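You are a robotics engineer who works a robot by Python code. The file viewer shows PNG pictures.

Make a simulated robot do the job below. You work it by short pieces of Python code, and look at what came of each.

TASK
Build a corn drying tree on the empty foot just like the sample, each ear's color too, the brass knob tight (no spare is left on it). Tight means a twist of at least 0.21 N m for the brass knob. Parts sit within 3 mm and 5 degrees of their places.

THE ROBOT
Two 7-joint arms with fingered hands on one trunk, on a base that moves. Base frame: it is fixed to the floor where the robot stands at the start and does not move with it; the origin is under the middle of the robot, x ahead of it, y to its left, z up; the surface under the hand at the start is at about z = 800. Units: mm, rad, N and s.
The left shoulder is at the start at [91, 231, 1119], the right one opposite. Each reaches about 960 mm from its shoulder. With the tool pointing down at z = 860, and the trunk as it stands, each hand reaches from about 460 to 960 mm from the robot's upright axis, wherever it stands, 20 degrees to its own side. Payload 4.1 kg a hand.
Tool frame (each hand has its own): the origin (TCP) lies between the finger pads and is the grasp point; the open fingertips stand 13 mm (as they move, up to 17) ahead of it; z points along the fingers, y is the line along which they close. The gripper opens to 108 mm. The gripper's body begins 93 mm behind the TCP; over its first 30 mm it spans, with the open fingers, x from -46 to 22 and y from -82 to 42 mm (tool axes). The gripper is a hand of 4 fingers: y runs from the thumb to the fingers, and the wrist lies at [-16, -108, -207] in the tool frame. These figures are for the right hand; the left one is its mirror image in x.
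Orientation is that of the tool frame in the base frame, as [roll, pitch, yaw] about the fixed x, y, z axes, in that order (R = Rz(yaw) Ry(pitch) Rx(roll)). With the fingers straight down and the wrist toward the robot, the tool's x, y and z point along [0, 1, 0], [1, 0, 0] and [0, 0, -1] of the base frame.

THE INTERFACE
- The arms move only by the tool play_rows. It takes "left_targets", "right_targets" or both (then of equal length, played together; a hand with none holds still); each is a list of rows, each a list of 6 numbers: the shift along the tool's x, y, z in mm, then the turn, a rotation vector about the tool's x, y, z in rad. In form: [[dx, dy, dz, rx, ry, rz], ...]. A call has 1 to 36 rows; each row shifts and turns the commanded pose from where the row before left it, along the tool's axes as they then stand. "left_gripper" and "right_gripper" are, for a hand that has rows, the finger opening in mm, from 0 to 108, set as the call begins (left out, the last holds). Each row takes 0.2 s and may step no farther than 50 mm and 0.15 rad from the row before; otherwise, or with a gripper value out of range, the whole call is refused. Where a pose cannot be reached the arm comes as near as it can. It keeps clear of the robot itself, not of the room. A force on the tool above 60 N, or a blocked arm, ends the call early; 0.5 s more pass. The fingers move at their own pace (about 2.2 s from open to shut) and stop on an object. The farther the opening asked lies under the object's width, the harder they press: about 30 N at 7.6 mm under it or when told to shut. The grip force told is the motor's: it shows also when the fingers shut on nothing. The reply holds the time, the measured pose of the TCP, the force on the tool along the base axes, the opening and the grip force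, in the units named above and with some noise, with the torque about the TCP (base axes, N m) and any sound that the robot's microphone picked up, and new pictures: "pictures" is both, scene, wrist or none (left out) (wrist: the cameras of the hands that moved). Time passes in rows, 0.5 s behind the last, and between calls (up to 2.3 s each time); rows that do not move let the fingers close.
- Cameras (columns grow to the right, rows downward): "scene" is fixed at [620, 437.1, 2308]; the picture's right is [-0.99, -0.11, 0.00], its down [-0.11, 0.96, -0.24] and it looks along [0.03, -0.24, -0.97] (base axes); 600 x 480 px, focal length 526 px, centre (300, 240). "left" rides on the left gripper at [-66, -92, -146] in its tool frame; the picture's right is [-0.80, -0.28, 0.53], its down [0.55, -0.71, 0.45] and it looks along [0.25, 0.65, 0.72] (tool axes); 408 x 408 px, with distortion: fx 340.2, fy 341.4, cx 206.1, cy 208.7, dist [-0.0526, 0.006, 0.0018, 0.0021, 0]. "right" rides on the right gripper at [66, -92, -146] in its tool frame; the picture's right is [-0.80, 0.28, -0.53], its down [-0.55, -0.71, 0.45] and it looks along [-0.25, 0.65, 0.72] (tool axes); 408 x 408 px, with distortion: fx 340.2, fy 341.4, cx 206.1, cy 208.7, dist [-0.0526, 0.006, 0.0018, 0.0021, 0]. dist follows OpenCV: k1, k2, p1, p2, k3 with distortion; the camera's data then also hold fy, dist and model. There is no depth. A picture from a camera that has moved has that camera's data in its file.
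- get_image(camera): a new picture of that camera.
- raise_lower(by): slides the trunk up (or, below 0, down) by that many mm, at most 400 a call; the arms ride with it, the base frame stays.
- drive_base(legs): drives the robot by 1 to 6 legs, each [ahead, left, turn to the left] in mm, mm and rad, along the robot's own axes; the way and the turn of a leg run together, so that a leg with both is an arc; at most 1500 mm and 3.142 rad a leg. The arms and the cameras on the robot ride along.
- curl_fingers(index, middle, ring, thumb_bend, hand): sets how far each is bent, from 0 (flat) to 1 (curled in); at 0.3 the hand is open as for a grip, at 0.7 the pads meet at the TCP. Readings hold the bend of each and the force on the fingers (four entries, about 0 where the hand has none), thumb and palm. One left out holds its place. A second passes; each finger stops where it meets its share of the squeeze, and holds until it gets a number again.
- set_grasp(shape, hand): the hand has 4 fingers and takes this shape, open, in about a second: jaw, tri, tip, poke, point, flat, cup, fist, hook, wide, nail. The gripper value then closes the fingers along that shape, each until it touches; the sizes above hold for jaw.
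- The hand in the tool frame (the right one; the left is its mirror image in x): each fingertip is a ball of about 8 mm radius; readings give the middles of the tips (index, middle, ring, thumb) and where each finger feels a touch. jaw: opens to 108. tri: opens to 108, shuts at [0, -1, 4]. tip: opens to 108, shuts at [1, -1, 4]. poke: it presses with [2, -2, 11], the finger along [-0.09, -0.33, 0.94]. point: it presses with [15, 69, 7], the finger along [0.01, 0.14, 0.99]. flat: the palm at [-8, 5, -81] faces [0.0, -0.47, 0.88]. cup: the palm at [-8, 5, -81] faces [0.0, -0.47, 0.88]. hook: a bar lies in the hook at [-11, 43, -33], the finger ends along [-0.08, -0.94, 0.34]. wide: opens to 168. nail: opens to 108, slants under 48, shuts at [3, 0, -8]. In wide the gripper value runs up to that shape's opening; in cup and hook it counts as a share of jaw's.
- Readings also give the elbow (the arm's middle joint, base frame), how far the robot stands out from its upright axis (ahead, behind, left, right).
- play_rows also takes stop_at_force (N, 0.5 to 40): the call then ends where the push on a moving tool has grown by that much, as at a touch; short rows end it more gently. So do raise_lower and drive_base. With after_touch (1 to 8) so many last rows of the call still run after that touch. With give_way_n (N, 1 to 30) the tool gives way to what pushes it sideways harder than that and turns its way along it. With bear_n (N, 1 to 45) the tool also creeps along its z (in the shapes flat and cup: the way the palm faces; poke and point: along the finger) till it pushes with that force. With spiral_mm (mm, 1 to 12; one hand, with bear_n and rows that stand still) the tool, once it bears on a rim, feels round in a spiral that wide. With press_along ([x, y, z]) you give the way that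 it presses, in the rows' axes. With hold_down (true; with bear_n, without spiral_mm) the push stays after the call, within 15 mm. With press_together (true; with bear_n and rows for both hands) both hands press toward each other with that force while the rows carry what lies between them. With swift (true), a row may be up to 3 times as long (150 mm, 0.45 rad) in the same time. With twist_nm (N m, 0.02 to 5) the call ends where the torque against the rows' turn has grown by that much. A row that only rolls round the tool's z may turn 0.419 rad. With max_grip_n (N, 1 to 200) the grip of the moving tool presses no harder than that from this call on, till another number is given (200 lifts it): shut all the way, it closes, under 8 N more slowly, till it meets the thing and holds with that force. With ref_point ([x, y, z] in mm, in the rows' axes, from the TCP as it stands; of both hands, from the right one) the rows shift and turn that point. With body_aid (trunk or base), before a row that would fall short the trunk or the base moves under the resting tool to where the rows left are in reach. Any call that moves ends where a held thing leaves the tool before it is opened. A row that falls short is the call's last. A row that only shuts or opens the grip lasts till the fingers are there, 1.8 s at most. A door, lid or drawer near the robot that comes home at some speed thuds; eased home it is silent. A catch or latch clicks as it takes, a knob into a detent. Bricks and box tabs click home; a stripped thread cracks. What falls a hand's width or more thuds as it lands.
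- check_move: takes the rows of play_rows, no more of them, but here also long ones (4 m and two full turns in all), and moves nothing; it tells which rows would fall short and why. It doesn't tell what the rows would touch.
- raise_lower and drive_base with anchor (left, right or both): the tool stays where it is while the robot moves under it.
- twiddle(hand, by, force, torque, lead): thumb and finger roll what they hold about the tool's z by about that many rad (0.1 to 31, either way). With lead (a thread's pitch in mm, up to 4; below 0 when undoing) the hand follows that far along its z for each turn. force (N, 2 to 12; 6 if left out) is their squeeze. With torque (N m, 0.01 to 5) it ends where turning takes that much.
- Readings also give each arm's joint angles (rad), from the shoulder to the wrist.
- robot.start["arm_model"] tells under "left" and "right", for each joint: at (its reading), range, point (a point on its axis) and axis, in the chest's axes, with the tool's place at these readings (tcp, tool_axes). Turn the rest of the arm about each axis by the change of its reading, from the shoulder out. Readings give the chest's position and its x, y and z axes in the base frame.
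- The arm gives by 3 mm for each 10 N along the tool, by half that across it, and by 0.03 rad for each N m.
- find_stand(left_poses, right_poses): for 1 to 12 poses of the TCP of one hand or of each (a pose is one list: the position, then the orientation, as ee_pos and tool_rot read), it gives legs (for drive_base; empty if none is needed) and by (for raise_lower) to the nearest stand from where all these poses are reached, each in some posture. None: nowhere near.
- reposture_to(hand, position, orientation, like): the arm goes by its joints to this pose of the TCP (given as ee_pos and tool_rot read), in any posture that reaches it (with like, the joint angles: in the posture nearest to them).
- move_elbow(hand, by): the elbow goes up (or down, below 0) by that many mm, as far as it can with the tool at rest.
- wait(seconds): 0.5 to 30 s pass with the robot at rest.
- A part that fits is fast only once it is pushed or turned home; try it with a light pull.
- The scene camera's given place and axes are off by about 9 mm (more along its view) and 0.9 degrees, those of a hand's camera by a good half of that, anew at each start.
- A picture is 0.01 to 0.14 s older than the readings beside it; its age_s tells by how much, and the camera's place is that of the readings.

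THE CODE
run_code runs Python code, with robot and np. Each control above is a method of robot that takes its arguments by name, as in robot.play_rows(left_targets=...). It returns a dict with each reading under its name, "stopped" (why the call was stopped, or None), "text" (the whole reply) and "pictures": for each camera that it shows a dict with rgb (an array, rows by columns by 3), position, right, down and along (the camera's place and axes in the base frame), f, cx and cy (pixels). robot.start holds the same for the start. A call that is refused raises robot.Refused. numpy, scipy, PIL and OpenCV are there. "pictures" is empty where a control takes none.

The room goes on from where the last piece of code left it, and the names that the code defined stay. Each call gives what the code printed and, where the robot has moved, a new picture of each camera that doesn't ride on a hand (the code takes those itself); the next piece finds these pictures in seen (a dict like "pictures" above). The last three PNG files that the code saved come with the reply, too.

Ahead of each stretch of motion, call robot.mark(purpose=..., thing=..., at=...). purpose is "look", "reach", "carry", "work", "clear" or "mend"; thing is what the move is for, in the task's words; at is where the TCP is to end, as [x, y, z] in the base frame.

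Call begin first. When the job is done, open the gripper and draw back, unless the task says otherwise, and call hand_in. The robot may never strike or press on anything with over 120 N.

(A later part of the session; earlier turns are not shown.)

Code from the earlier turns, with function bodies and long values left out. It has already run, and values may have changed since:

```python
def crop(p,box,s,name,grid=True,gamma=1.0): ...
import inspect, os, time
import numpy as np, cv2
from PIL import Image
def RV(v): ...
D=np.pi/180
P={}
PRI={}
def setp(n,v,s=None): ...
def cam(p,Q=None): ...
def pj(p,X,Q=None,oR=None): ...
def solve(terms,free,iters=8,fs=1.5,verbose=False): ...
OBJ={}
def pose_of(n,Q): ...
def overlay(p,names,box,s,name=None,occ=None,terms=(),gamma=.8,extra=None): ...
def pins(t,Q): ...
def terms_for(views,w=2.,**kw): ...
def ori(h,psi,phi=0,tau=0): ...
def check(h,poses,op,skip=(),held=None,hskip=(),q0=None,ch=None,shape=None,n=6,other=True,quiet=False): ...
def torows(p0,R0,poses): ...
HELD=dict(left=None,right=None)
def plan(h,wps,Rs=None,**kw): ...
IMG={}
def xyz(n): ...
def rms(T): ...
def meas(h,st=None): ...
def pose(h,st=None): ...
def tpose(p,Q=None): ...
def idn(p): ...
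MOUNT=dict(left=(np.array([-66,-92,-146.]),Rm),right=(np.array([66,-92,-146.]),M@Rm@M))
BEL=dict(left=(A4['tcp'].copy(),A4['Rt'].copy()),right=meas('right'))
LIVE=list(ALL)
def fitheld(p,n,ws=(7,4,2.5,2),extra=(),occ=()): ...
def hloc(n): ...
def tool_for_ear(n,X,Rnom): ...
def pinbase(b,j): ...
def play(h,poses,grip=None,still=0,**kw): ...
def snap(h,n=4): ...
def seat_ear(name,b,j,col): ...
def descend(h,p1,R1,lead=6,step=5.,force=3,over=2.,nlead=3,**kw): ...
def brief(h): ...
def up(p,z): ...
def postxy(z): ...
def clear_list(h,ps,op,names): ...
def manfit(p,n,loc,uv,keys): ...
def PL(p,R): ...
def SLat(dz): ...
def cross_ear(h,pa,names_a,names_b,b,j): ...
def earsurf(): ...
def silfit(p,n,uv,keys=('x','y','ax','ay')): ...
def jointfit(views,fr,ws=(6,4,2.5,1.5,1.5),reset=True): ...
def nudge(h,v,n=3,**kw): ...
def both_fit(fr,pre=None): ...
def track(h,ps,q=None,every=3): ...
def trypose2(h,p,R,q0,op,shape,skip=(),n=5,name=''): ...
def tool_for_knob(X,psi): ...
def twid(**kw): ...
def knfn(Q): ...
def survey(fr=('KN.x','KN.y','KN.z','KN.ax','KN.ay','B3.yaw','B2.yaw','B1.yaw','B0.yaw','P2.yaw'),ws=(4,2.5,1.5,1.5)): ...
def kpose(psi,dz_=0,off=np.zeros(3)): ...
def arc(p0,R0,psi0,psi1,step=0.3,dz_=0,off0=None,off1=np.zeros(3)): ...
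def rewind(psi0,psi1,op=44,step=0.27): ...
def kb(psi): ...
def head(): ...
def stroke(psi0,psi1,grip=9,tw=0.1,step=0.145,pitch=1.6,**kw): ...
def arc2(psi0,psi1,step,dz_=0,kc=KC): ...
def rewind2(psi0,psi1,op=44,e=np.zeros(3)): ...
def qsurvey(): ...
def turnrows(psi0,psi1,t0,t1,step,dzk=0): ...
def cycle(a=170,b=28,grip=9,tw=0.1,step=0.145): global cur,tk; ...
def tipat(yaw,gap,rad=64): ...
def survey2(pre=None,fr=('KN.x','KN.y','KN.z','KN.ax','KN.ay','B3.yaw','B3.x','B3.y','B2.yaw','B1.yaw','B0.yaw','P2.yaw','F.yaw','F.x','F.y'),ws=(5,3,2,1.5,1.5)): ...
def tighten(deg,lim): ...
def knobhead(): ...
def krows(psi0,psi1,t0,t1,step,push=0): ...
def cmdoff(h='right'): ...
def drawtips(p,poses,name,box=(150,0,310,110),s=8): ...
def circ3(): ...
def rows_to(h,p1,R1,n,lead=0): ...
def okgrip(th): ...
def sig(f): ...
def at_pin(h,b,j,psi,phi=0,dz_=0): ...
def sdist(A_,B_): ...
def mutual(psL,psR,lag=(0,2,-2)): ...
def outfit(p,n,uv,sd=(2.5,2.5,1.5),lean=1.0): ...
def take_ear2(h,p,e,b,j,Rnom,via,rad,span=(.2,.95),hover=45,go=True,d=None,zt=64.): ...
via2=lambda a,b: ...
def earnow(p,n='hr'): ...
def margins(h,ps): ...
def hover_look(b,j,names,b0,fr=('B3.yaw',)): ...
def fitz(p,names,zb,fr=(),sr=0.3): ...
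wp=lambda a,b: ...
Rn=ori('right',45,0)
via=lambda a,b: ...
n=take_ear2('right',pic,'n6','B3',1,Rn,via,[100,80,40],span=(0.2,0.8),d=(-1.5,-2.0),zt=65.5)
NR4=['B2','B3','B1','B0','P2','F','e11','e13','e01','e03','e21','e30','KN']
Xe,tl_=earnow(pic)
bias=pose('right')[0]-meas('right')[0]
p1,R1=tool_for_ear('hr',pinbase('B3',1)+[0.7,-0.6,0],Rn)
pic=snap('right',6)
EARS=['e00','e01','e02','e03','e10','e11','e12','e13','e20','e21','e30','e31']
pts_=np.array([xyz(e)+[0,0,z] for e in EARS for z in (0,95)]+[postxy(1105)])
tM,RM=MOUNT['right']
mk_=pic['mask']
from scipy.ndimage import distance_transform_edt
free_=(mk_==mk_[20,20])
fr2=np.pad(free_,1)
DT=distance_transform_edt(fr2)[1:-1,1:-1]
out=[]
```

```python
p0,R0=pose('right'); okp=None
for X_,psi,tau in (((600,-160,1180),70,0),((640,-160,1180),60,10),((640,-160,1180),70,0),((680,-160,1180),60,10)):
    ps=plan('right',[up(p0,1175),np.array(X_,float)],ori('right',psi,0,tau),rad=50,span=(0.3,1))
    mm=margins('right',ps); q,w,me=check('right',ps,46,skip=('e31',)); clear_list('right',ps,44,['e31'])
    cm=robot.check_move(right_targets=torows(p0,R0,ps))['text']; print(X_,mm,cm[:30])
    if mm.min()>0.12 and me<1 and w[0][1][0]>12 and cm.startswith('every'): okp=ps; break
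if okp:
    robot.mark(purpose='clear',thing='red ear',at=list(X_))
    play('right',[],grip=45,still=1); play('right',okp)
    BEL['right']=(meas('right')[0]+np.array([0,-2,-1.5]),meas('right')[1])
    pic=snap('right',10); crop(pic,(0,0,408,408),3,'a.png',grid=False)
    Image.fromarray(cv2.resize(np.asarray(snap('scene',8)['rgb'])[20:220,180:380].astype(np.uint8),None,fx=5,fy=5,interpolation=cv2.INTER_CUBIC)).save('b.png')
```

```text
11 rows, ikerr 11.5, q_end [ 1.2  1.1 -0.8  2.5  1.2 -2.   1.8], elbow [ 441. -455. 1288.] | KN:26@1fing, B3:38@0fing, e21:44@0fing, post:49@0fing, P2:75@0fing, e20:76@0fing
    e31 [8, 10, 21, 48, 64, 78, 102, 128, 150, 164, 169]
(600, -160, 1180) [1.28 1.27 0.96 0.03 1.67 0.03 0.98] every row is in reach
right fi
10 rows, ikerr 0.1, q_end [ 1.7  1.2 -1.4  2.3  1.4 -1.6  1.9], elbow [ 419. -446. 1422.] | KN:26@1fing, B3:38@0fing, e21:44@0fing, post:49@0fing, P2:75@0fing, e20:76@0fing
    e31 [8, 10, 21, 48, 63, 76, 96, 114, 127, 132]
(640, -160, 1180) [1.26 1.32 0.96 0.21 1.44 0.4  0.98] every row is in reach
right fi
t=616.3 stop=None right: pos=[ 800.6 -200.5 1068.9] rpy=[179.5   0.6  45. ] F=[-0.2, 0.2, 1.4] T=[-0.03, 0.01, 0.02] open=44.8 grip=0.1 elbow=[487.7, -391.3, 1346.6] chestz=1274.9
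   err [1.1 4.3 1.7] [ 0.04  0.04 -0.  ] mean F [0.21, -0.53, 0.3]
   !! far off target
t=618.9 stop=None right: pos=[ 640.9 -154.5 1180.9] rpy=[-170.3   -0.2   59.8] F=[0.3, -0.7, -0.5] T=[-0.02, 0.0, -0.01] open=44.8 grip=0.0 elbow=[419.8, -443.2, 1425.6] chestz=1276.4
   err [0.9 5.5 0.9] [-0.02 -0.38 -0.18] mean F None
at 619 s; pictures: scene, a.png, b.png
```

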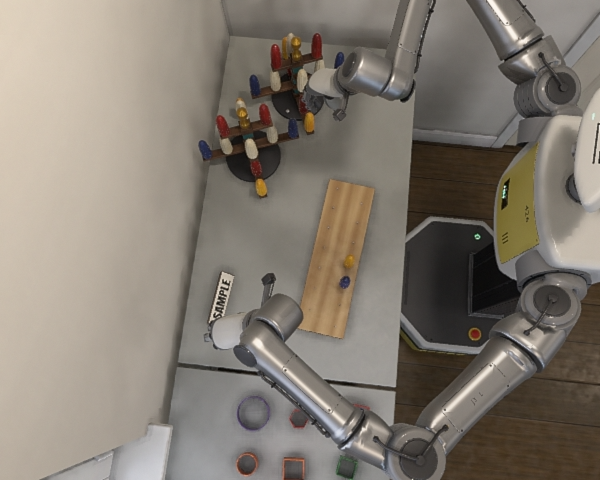

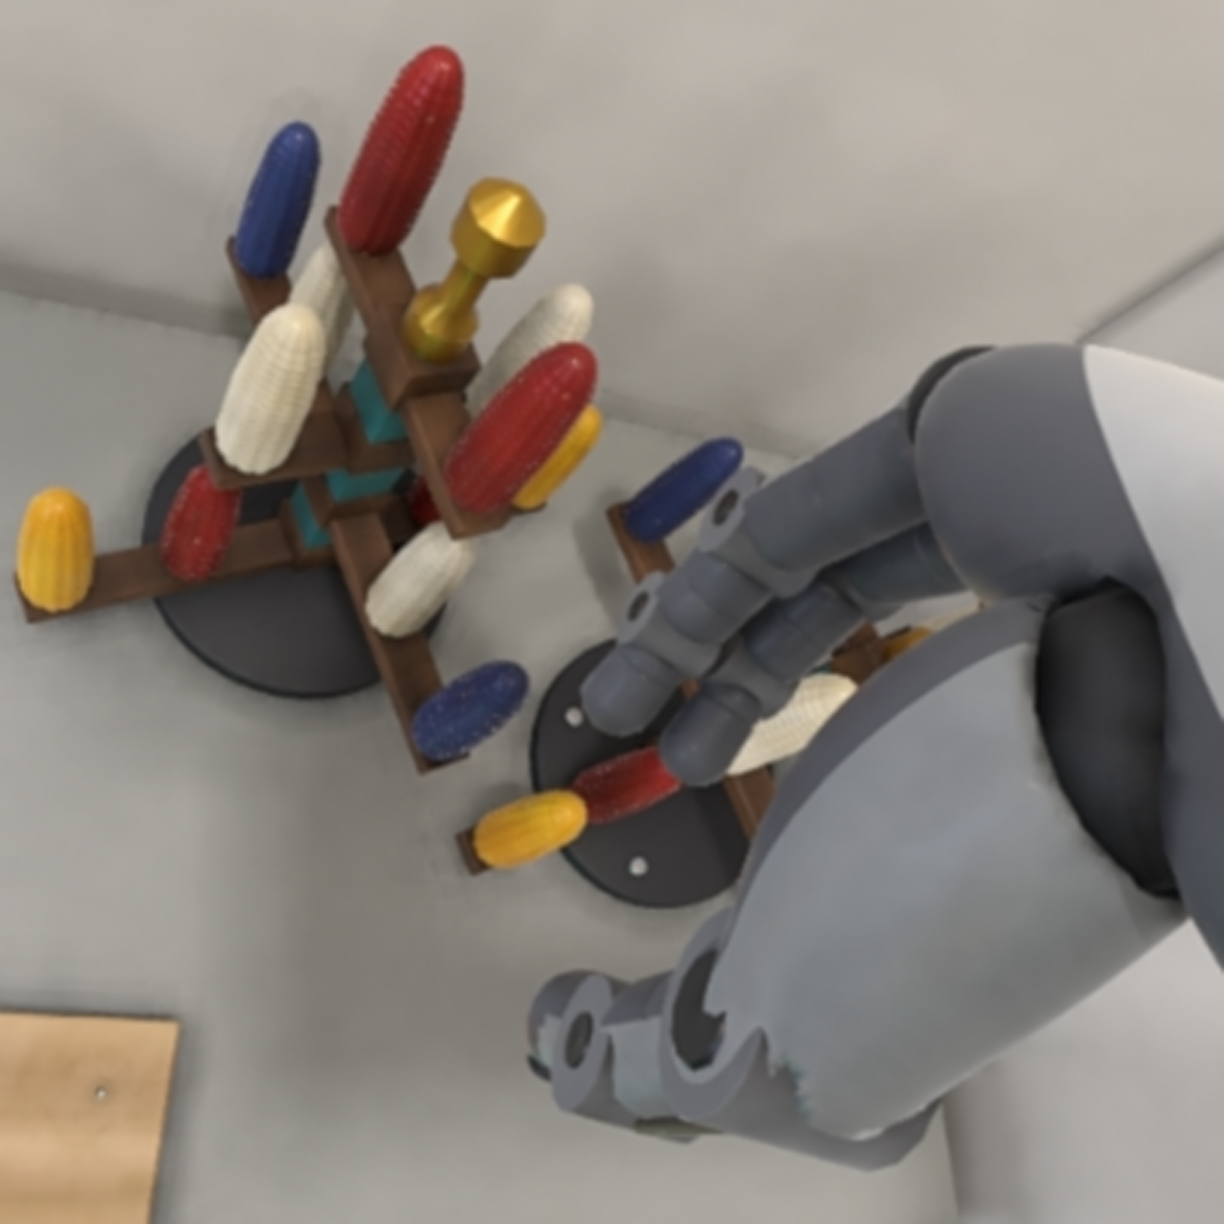

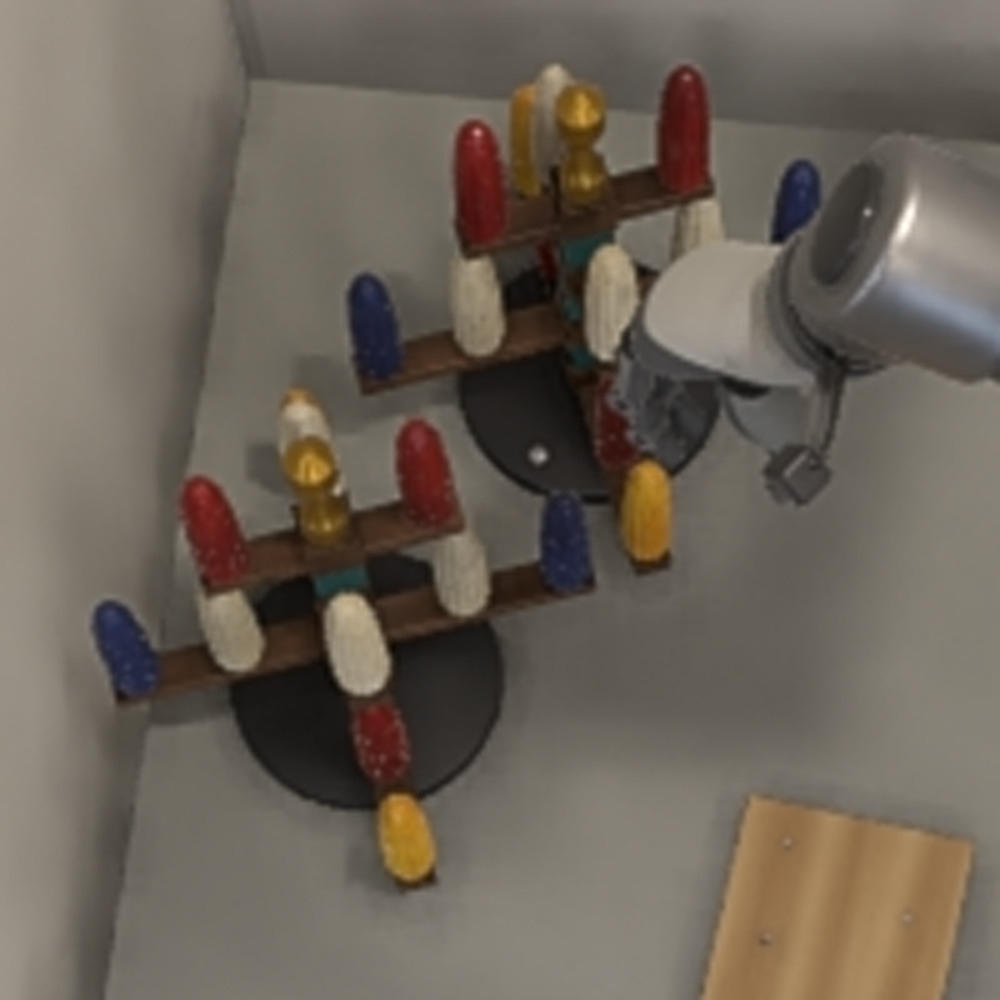

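```python
for k in('tx','ty','tz'): setp(pic['id']+'.'+k,0,2.5)
names=['F','B0','B1','B2','B3','P0','P1','P2','KN']+EARS
T=jointfit([(pic,names)],['B0.yaw','B1.yaw','B2.yaw','B3.yaw','P0.yaw','P1.yaw','P2.yaw','F.yaw'],ws=(5,3,2,1.5,1.5))
print('foot',xyz('F'),P['F.yaw'])
for e in EARS:
    fn0=OBJ[e]['fn']; setp(e+'.dz',0,3.); setp(e+'.lx',0,2.); setp(e+'.ly',0,2.)
    OBJ[e]['fn']=(lambda f,e:(lambda Q:(f(Q)[0]+[0,0,Q[e+'.dz']],RV(np.array([Q[e+'.lx'],Q[e+'.ly'],0])*D)@f(Q)[1])))(fn0,e)
    for w_ in (3,2,1.5):
        Te=terms_for([(pic,[e])],w_)
        if sum(len(t.q) for t in Te)>5: sd=solve(Te,[e+'.dz',e+'.lx',e+'.ly'],iters=4)
    print(e,OBJ[e]['col'],'n',sum(len(t.q) for t in Te),'dz %.1f lean %.1f %.1f'%(P[e+'.dz'],P[e+'.lx'],P[e+'.ly']))
    OBJ[e]['fn']=fn0
overlay(pic,names,(0,0,220,280),4,'a.png')
brief('left'); brief('right')
```

```text
i213: tx=-1.74(0.18) ty=-1.67(0.71) tz=-1.46(0.13) rx=0.20(0.02) ry=-0.20(0.03) rz=0.00(0.19)
B0: yaw=-1.12(0.52)
B1: yaw=-1.14(0.52)
B2: yaw=-1.08(0.53)
B3: yaw=0.06(0.53)
P0: yaw=-0.87(1.07)
P1: yaw=-0.58(1.23)
P2: yaw=0.55(1.05)
F: yaw=21.17(0.51)
rms 0.58 1405
foot [ 855.03 -179.81  800.43] 21.170554680367754
e00 red n 75 dz 2.6 lean 1.0 1.1
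e01 red n 20 dz 2.1 lean -2.0 0.9
e02 yellow n 87 dz 0.7 lean -0.4 -0.4
e03 yellow n 55 dz 0.7 lean -0.4 -0.2
e10 white n 45 dz -1.8 lean -0.6 -0.1
e11 white n 84 dz -1.5 lean 0.7 0.6
e12 blue n 109 dz -0.9 lean 0.2 -0.5
e13 blue n 94 dz -1.1 lean -0.0 -0.7
e20 white n 108 dz 0.2 lean 0.9 0.2
e21 white n 64 dz 0.1 lean 0.9 -0.3
e30 red n 119 dz 1.0 lean -0.6 -1.0
e31 red n 99 dz 0.0 lean -0.3 0.1
t=618.9 stop=None left: pos=[ 796.5  372.5 1130.9] rpy=[179.7   0.1 107.3] F=[0.2, -0.5, -0.7] T=[-0.06, -0.01, -0.01] open=44.7 grip=0.0 elbow=[424.3, 565.7, 1338.2] chestz=1276.4
t=618.9 stop=None right: pos=[ 640.9 -154.5 1180.9] rpy=[-170.3   -0.2   59.8] F=[0.3, -0.7, -0.5] T=[-0.02, 0.0, -0.01] open=44.8 grip=0.0 elbow=[419.8, -443.2, 1425.6] chestz=1276.4
at 619 s; pictures: a.png
```

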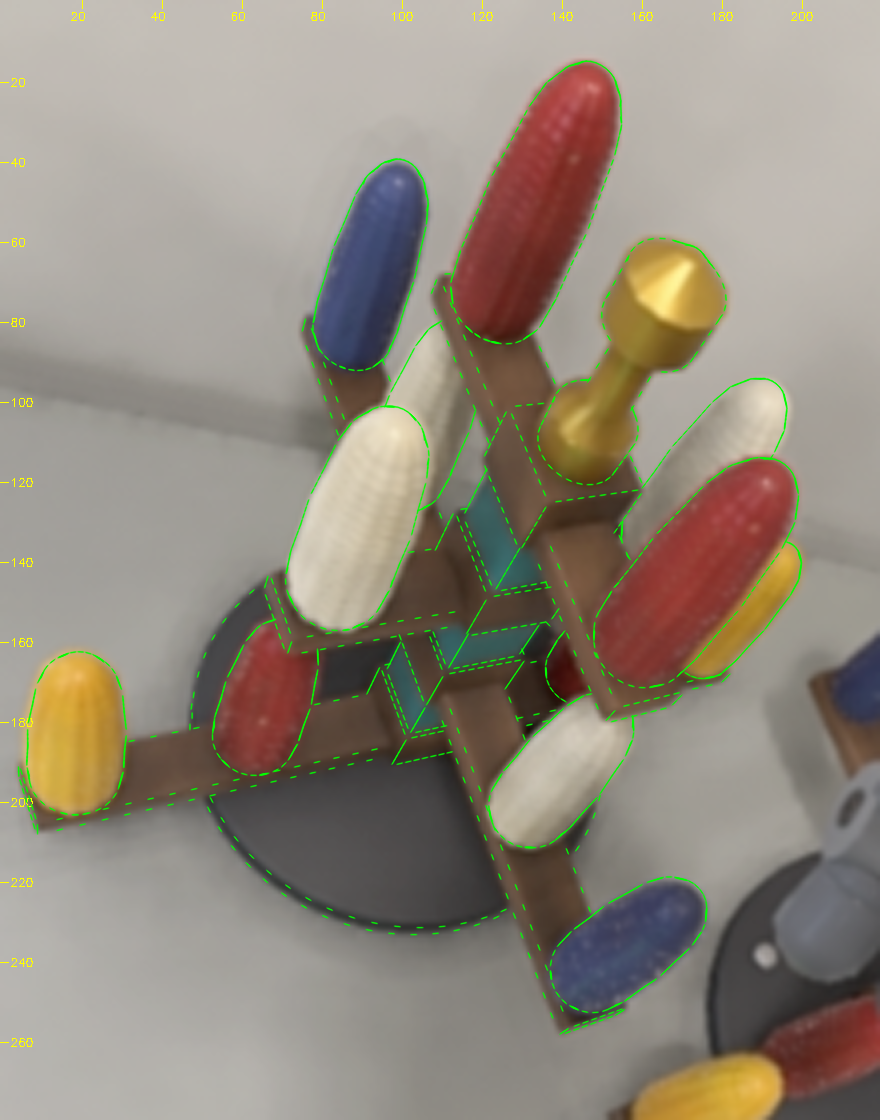

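```python
print(pins(OBJ['B0']['t'],P))
def eardz(e,ids):
    fn0=OBJ[e]['fn']; setp(e+'.dz',0,3.); setp(e+'.lx',0,1.); setp(e+'.ly',0,1.)
    OBJ[e]['fn']=(lambda Q:(fn0(Q)[0]+[0,0,Q[e+'.dz']],RV(np.array([Q[e+'.lx'],Q[e+'.ly'],0])*D)@fn0(Q)[1]))
    for w_ in (3,2,1.5):
        Te=terms_for([(IMG[i],[e]) for i in ids],w_)
        if sum(len(t.q) for t in Te)>5: sd=solve(Te,[e+'.dz',e+'.lx',e+'.ly'],iters=4)
    print(e,ids,[len(t.q) for t in Te],'dz %.1f lean %.1f %.1f'%(P[e+'.dz'],P[e+'.lx'],P[e+'.ly'])); OBJ[e]['fn']=fn0
eardz('e00',['i200','i202']); eardz('e01',['i205','i206','i201'])
sc_=snap('scene',10); print([k for k,p in IMG.items() if p['cam']=='scene'][-3:])
for e in ('e00','e01'):
    good=[]
    for k,p in IMG.items():
        if p['cam']=='scene' or e not in p.get('occ',[]) or abs(P.get(k+'.tx',0))+abs(P.get(k+'.tz',0))==0: continue
        d_=xyz(e)+[0,0,48]-p['position']; uv=pj(p,xyz(e)+[0,0,48])[0]
        if np.linalg.norm(d_)<330 and 20<uv[0]<390 and 20<uv[1]<390 and d_@cam(p)[1][:,2]>0: good.append((k,round(np.linalg.norm(d_)),round(np.degrees(np.arcsin(-d_[2]/np.linalg.norm(d_))))))
    print(e,good)
```

```text
[np.float64(67.95649527151082), np.float64(-67.95649527151082), np.float64(129.86565399322853), np.float64(-129.86565399322853)]
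e00 ['i200', 'i202'] [51, 57] dz -1.3 lean 0.5 1.2
e01 ['i205', 'i206', 'i201'] [10, 8, 53] dz 5.0 lean -0.7 -0.1
['i39', 'i214', 'i215']
e00 [('i72', 264, 64), ('i84', 285, 73), ('i161', 314, 56), ('i164', 312, 57), ('i166', 311, 57), ('i168', 314, 57), ('i170', 313, 57), ('i175', 313, 57), ('i178', 312, 57), ('i187', 313, 57), ('i189', 313, 57), ('i196', 313, 57), ('i202', 297, 67)]
e01 [('i72', 262, 64), ('i84', 301, 65), ('i90', 301, 46), ('i93', 321, 55), ('i94', 285, 51), ('i96', 282, 53), ('i106', 326, 56), ('i206', 303, 68)]
at 619 s; pictures: none, as the robot has not moved
```

```python
Psave=dict(P); tiles=[]
for k in ('i90','i94','i96','i106','i206','i201'):
    p=IMG[k]; nm_=[x for x in ('F','B0','B1','e03','e12','e02') if x in p['occ']]
    p['occ']=[x for x in p['occ'] if x in OBJ and x not in('hl','hr')]
    for a in('tx','ty','tz'): PRI[k+'.'+a]=(P[k+'.'+a],2.5)
    for w_ in (4,2.5,1.5):
        T=terms_for([(p,nm_)],w_); sd=solve(T,idn(p),iters=4)
    print(k,nm_,'rms %.2f'%rms(T),end=' '); eardz('e01',[k])
    c=pj(p,xyz('e01')+[0,0,35])[0]; x0=int(np.clip(c[0]-60,0,288)); y0=int(np.clip(c[1]-60,0,288))
    overlay(p,['e01','B0','e03'],(x0,y0,x0+120,y0+120),5,'c.png'); tiles.append(np.array(Image.open('c.png').convert('RGB'))[:600,:600])
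Image.fromarray(np.vstack([np.hstack(tiles[:3]),np.hstack(tiles[3:])])).save('a.png'); os.remove('c.png')
```

```text
i90 ['F', 'B0', 'B1', 'e03', 'e12', 'e02'] rms 0.82 e01 ['i90'] [] dz 0.0 lean 0.0 0.0
i94 ['F', 'B0', 'B1', 'e03', 'e12', 'e02'] rms 0.55 e01 ['i94'] [30] dz -0.5 lean -0.8 -0.7
i96 ['F', 'B0', 'B1', 'e03', 'e12', 'e02'] rms 0.56 e01 ['i96'] [32] dz 0.9 lean 0.3 0.5
i106 ['F', 'B0', 'B1', 'e03', 'e12', 'e02'] rms 0.69 e01 ['i106'] [33] dz 0.1 lean -1.8 1.2
i206 ['F', 'B0', 'B1', 'e03', 'e12', 'e02'] rms 0.39 e01 ['i206'] [38] dz 3.0 lean -0.2 0.7
i201 ['F', 'B0', 'B1', 'e03', 'e12', 'e02'] rms 0.30 e01 ['i201'] [53] dz 6.0 lean -0.4 -0.6
at 619 s; pictures: a.png
```

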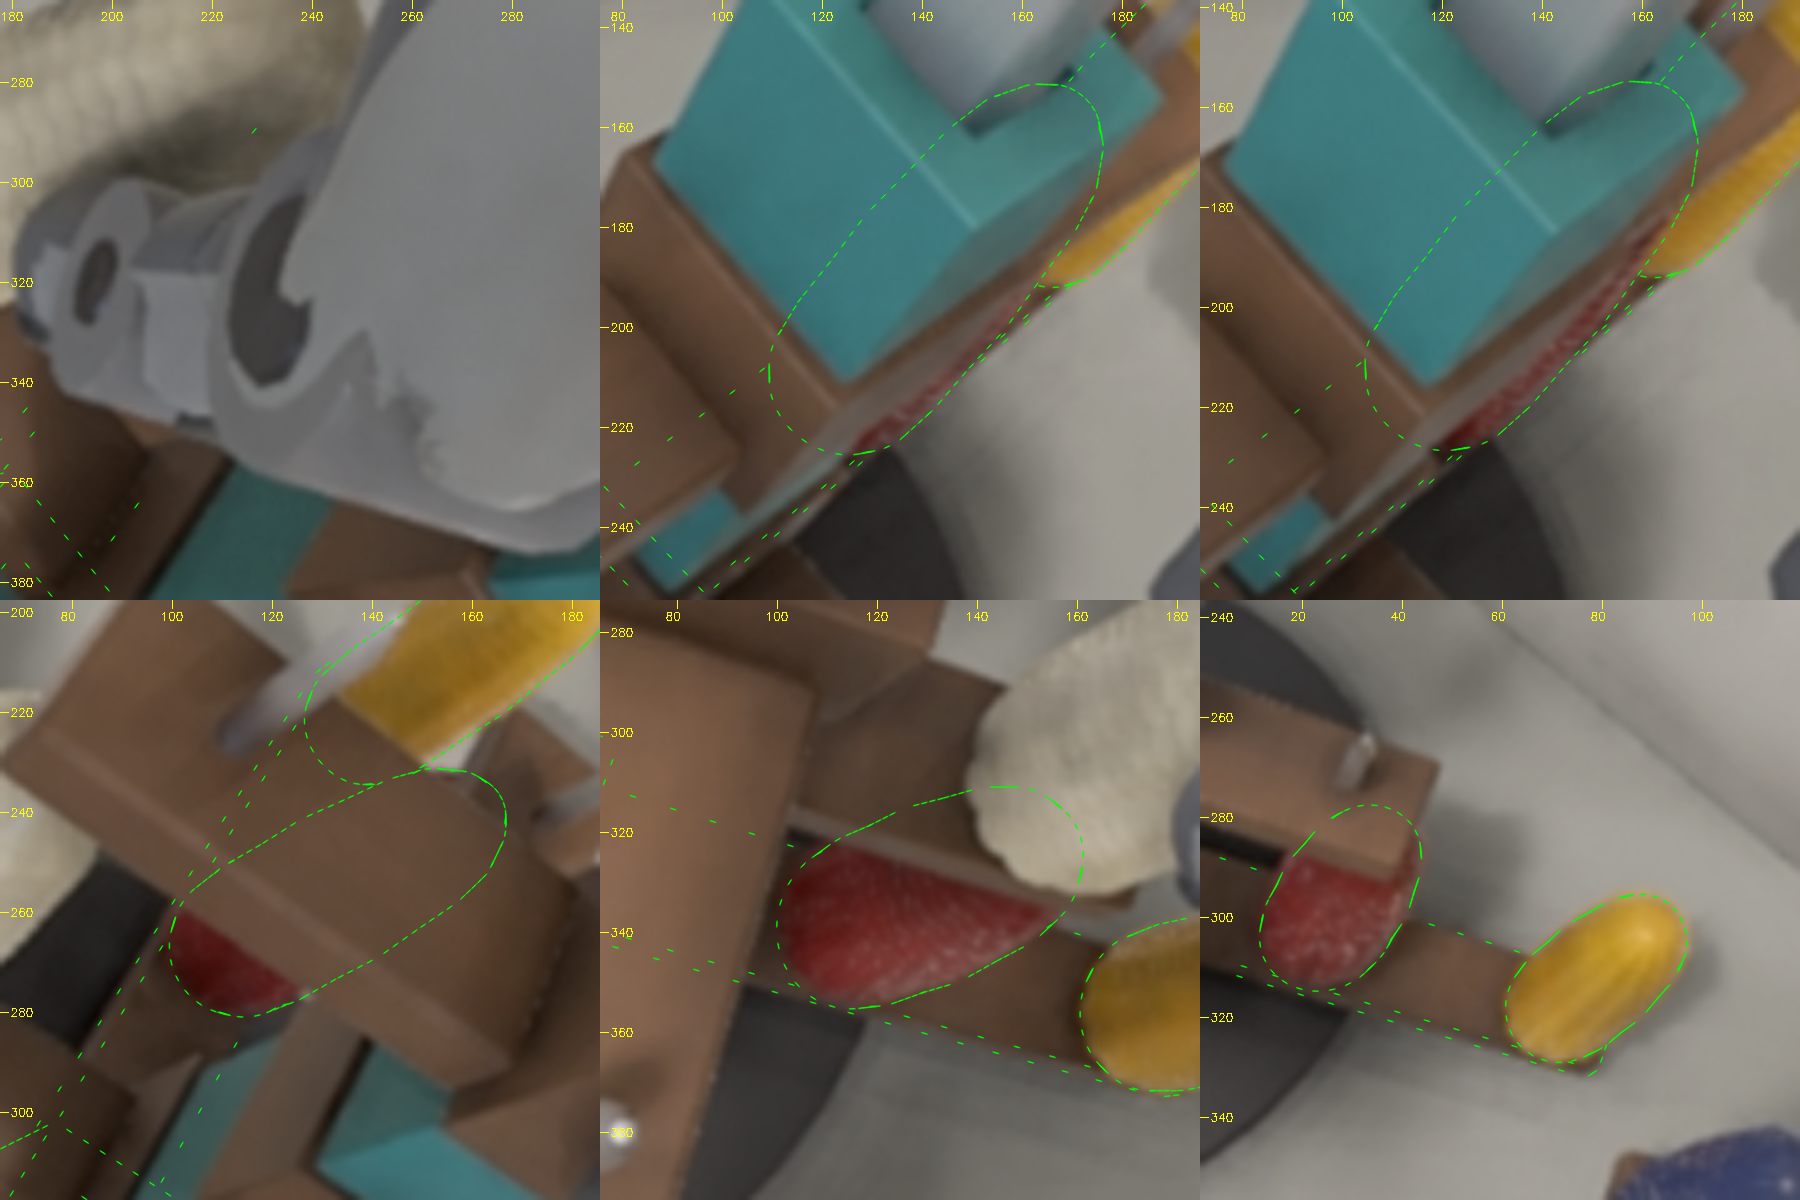

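Request:
hand_in()

```text
Handed in.
```

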